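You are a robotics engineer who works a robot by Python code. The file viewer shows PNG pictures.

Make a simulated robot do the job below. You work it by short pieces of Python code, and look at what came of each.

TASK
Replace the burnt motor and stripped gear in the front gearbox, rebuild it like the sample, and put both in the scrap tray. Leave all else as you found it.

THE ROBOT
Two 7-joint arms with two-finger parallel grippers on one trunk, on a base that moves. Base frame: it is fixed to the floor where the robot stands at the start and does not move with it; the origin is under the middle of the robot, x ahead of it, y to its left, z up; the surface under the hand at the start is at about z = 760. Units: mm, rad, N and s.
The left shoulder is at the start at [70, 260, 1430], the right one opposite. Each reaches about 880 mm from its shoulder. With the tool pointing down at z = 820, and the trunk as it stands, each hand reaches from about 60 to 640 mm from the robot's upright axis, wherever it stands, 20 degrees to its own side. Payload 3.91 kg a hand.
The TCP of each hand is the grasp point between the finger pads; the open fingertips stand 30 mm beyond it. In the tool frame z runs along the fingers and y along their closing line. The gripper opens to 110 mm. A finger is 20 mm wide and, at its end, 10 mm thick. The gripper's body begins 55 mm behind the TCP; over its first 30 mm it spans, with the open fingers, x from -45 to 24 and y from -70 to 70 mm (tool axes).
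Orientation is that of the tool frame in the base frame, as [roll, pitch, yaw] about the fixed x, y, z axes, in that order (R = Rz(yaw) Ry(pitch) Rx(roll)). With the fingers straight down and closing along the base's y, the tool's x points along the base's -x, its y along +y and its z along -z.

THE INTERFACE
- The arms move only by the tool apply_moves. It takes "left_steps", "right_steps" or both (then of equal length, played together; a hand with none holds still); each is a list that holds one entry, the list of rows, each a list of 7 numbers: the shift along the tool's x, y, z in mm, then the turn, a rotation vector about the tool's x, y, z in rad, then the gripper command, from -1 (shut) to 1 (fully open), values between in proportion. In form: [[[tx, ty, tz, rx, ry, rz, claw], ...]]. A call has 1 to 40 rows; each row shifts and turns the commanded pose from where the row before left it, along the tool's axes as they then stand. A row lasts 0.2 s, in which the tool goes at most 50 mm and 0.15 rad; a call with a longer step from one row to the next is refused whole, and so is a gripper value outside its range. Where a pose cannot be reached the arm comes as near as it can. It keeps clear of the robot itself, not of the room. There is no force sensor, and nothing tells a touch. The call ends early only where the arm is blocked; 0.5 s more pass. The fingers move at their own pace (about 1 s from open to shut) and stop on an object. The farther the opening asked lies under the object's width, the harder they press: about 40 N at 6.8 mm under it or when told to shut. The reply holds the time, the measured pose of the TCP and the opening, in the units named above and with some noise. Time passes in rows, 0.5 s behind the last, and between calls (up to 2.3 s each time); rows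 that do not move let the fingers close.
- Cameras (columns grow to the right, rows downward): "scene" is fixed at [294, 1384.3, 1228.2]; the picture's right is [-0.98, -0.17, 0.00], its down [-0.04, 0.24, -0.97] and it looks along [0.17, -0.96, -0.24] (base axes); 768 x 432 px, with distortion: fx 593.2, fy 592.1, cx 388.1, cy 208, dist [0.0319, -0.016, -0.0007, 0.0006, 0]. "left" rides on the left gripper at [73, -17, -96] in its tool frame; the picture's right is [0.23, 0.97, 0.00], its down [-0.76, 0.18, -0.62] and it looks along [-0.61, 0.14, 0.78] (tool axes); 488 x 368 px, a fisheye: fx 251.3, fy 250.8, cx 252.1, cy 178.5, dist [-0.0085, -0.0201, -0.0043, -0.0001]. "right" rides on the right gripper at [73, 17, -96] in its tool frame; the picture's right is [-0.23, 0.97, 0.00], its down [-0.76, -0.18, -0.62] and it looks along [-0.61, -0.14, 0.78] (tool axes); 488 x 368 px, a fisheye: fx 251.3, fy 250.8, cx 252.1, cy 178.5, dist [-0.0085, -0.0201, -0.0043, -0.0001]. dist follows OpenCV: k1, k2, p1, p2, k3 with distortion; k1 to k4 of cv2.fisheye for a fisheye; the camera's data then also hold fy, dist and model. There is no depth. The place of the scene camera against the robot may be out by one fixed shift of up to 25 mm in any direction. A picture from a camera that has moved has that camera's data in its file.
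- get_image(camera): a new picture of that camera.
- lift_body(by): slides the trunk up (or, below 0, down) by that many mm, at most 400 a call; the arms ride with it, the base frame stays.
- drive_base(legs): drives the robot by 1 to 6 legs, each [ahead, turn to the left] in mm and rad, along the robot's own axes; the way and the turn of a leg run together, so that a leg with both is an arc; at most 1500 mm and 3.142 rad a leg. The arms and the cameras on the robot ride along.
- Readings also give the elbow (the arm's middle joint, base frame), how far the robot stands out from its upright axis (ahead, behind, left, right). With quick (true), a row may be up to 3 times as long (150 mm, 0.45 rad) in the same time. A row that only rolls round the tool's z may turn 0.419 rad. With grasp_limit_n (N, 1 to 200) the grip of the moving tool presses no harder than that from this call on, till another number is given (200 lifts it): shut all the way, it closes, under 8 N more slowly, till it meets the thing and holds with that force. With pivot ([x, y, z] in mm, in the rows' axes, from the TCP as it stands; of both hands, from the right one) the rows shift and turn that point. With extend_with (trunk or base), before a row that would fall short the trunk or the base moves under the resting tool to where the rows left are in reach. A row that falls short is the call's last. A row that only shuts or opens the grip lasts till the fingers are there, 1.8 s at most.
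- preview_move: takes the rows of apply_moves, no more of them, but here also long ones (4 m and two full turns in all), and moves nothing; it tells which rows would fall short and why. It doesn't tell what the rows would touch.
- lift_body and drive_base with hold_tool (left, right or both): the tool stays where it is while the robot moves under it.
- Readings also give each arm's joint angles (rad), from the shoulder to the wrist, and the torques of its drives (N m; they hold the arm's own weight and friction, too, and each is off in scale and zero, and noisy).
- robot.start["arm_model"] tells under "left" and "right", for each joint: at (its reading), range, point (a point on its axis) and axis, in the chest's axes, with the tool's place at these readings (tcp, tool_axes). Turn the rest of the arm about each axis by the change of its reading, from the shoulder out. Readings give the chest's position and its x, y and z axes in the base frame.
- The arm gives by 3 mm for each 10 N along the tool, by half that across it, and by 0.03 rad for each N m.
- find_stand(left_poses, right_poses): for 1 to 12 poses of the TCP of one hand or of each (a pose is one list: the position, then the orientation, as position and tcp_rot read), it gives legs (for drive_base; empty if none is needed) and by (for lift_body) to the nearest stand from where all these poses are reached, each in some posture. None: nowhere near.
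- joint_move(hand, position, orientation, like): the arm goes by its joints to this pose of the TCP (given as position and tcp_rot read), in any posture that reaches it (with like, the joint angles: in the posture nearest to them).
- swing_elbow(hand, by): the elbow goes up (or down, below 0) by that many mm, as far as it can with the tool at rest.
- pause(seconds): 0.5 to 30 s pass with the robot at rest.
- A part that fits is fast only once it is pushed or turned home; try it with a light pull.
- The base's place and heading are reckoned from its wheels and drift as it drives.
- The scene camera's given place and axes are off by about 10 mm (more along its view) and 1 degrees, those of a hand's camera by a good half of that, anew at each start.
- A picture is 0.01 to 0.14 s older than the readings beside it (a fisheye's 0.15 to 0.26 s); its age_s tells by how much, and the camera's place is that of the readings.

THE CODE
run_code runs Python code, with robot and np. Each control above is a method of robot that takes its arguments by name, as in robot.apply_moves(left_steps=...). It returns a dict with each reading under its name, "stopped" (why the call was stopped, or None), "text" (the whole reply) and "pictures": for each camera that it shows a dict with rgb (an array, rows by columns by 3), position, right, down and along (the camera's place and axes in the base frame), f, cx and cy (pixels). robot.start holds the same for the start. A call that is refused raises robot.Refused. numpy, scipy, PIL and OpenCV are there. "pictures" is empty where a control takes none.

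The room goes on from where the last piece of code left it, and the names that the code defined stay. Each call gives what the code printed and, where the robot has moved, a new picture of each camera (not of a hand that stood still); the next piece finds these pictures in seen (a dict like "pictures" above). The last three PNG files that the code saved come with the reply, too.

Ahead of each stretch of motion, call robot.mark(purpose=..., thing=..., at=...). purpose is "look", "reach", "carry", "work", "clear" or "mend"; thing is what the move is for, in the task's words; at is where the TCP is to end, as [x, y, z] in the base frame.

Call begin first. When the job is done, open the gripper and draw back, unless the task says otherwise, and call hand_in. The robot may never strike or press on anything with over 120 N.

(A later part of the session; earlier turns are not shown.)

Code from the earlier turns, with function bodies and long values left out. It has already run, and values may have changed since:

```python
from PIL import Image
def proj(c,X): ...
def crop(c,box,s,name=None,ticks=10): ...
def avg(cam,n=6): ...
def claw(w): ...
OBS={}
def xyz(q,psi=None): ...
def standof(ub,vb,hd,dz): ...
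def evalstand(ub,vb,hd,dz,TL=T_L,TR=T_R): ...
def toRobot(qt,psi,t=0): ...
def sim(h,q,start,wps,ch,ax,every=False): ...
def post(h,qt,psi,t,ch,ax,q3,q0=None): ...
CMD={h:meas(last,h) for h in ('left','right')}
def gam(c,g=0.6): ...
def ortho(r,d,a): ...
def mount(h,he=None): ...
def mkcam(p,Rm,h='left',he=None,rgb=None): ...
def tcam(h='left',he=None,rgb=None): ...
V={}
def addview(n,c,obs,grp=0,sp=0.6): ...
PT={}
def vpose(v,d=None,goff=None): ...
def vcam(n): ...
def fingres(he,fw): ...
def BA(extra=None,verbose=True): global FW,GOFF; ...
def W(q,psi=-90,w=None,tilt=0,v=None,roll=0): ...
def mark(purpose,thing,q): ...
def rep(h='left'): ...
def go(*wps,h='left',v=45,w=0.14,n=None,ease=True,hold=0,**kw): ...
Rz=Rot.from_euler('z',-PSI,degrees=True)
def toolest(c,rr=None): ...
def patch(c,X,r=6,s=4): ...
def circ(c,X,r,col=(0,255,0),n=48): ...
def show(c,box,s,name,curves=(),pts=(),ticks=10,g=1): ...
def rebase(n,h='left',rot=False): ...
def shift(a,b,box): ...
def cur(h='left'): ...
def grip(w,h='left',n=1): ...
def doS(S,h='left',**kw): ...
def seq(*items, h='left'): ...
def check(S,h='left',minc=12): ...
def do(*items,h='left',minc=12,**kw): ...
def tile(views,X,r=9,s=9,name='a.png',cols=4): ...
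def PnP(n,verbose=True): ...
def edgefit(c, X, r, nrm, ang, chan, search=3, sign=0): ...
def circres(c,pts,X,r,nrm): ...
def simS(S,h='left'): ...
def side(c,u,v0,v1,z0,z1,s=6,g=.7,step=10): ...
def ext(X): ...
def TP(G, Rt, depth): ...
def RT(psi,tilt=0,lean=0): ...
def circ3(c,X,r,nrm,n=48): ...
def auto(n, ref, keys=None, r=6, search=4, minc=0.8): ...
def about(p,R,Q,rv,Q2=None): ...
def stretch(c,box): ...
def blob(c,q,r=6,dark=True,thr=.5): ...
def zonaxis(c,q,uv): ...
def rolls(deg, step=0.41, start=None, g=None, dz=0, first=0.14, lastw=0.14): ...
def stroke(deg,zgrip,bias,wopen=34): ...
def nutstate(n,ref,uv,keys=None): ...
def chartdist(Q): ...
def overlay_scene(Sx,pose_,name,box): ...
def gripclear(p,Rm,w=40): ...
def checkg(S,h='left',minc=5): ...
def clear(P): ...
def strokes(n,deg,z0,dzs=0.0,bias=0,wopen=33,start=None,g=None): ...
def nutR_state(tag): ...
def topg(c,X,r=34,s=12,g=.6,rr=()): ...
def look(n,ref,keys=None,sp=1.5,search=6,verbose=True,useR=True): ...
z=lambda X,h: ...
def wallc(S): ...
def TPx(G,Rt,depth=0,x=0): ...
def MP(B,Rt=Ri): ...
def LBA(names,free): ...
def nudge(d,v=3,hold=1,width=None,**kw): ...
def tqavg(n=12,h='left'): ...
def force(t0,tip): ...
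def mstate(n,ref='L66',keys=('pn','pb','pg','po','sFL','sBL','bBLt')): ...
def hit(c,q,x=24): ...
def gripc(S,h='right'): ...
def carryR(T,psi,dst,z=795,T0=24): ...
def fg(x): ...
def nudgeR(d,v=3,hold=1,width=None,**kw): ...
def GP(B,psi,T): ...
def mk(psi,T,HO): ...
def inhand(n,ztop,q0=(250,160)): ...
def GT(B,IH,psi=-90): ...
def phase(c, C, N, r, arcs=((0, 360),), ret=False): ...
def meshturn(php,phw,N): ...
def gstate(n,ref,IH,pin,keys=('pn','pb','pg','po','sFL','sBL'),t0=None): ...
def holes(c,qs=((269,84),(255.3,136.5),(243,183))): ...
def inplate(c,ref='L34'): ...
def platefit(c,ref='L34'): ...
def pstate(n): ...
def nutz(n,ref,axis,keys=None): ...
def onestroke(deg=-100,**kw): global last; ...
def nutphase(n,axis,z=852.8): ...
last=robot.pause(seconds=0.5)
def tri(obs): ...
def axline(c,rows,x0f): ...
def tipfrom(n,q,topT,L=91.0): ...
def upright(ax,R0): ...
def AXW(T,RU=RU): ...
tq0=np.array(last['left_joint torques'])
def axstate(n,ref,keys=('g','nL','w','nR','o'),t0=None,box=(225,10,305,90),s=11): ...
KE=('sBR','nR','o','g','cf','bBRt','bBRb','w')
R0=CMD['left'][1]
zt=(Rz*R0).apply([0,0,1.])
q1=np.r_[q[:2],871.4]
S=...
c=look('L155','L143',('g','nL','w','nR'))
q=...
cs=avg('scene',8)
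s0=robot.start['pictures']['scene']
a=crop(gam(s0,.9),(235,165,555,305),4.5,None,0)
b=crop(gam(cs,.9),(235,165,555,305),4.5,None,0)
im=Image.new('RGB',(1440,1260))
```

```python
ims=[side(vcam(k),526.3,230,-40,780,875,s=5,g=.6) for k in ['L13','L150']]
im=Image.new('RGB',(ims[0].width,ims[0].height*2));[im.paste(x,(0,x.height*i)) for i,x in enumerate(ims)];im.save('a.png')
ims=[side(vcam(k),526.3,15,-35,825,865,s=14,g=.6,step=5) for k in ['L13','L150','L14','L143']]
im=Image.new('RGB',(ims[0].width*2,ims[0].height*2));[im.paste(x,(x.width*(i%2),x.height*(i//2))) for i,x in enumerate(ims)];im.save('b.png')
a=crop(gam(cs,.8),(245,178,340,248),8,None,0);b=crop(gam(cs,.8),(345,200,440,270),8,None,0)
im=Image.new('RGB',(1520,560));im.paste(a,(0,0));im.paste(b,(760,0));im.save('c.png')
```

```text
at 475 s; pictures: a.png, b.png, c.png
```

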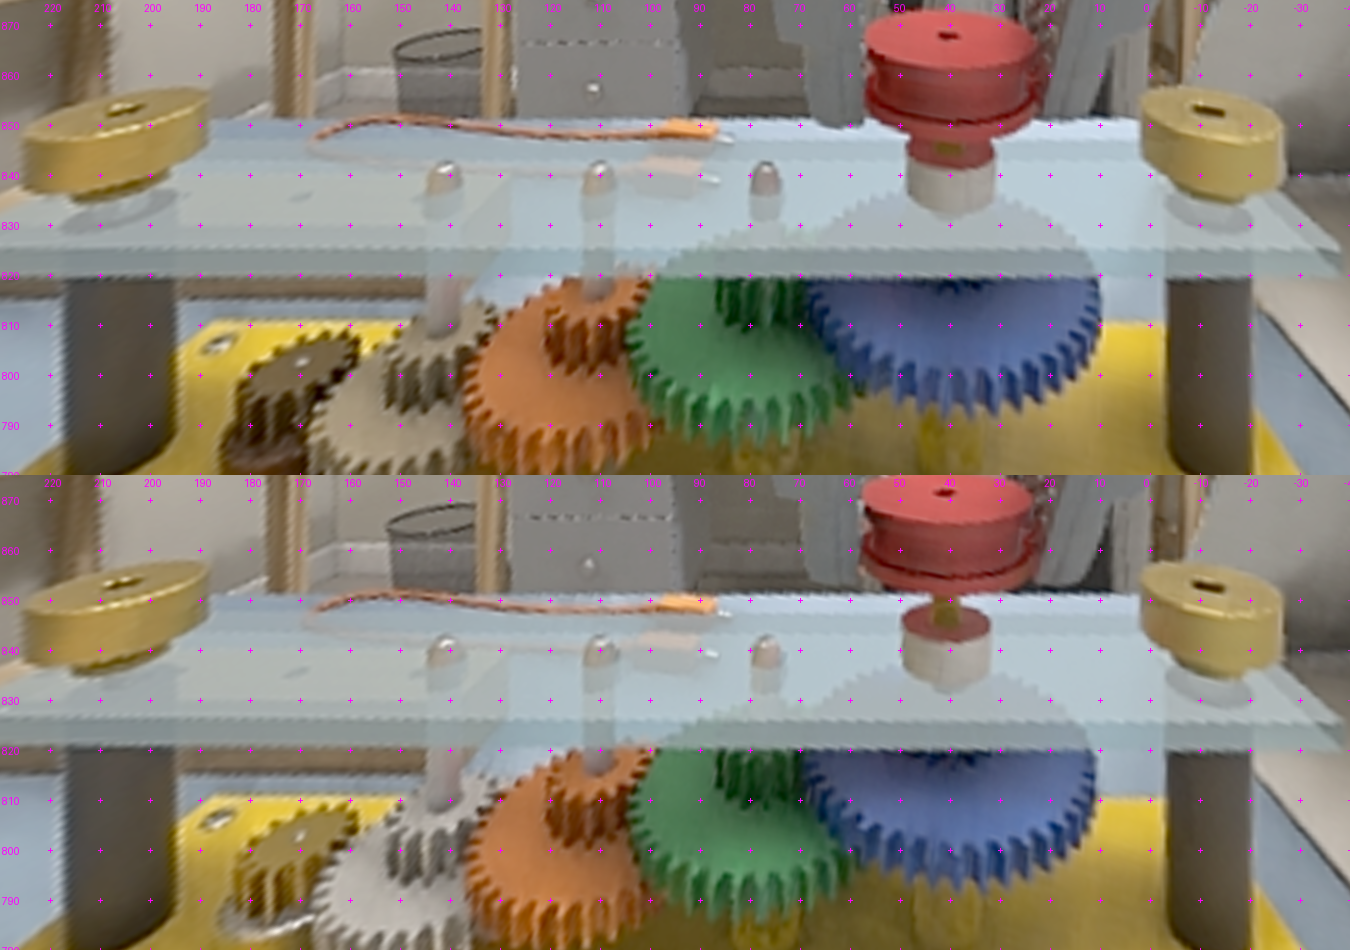

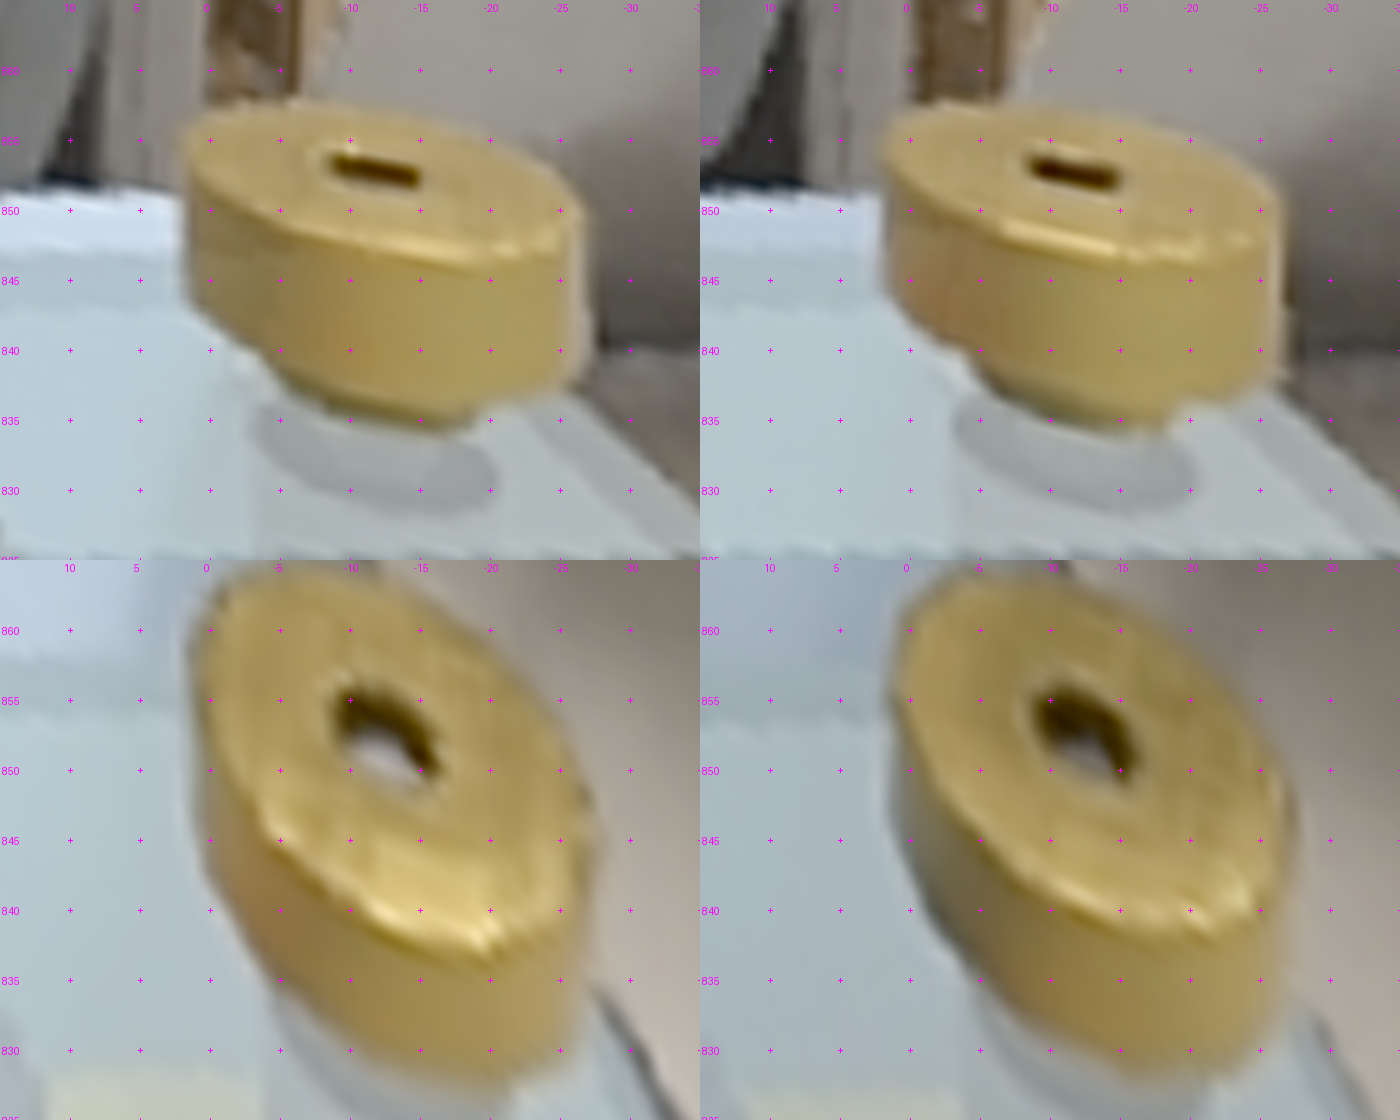

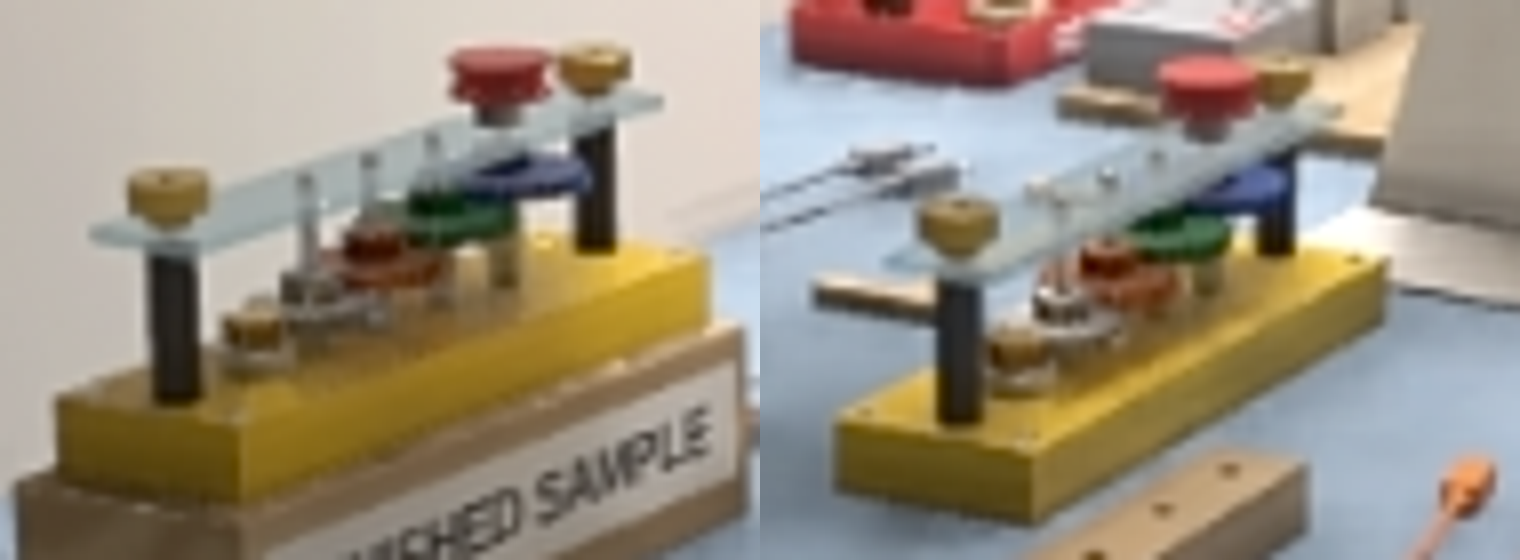

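```python
mark('clear','front gearbox',(400,270,1000))
S=seq(('m',[W((520,150,975),-175,90,tilt=14),W((400,270,1000),-150,110,tilt=0)],dict(v=45)))
check(S);simS(S[::2]);doS(S)
cs=avg('scene',6);crop(gam(cs,.9),(185,150,585,320),3.8,'a.png',0)
print(last['right_grip_width'],last['left_grip_width'])
```

```text
tcp [545. 115. 954.] cam [ 652.  134. 1024.] [0.81, 1.26, -1.76, 2.22, -0.97, -0.38, -0.23] j5 [ 653.  124. 1194.] elb [ 667.  315. 1328.] 0.0 160
tcp [498. 172. 980.] cam [ 592.  205. 1062.] [0.64, 1.48, -1.83, 2.39, -0.68, -0.63, -0.33] j5 [ 586.  200. 1219.] elb [ 619.  371. 1376.] 0.0 219
tcp [442. 228. 991.] cam [ 518.  275. 1084.] [0.35, 1.6, -2.11, 2.42, 0.17, -0.76, -0.8] j5 [ 483.  282. 1234.] elb [ 587.  396. 1410.] 0.0 285
tcp [ 400.  270. 1000.] cam [ 461.  325. 1100.] [0.1, 1.48, -2.38, 2.4, 0.96, -0.67, -1.15] j5 [ 395.  318. 1251.] elb [ 578.  396. 1374.] 0.1 339
l cmd [ 400.  270. 1000.] err [ 3.01 -0.41  1.6 ] fkerr [ 0.73  1.58 -0.04] rot [-0.1   0.02  0.01] w 107.6 q [0.04, 1.49, -2.31, 2.4, 0.94, -0.66, -1.14] tq [-4.6, 9.37, -4.46, 4.99, 0.18, -0.16, 0.02] t 476.7
59.6 107.6
at 477 s; pictures: scene, left, a.png
```

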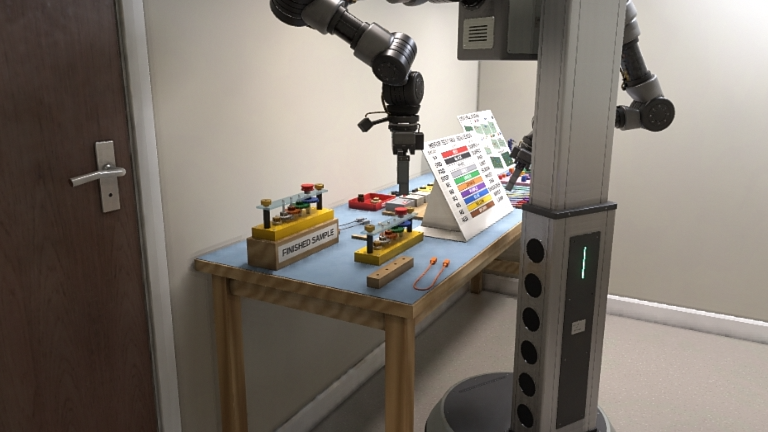

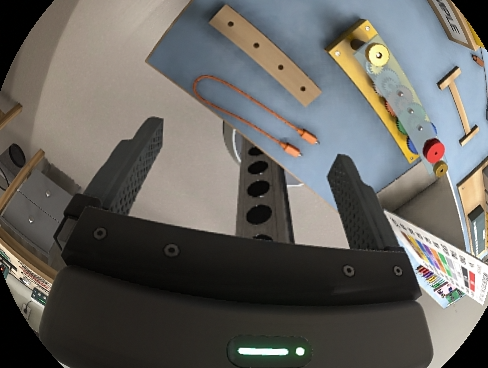

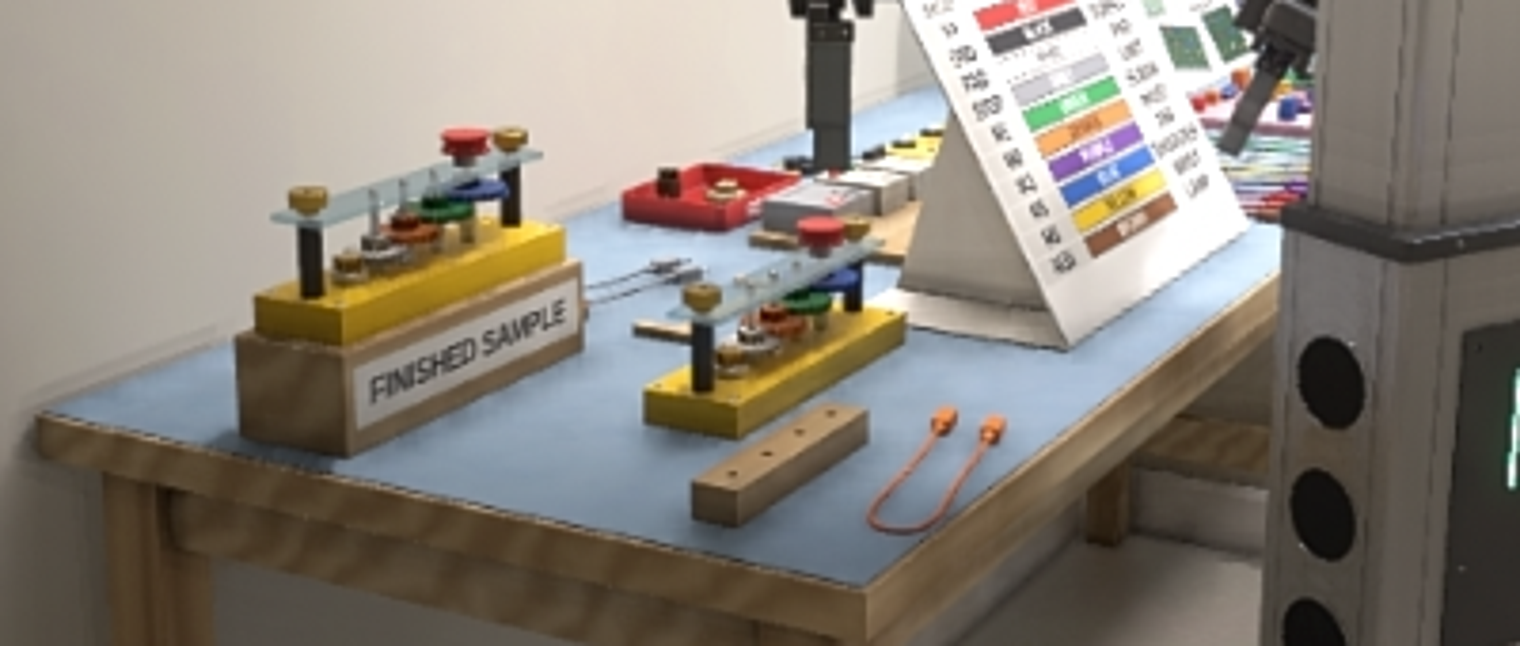

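Request:
hand_in()

```text
Handed in.
```

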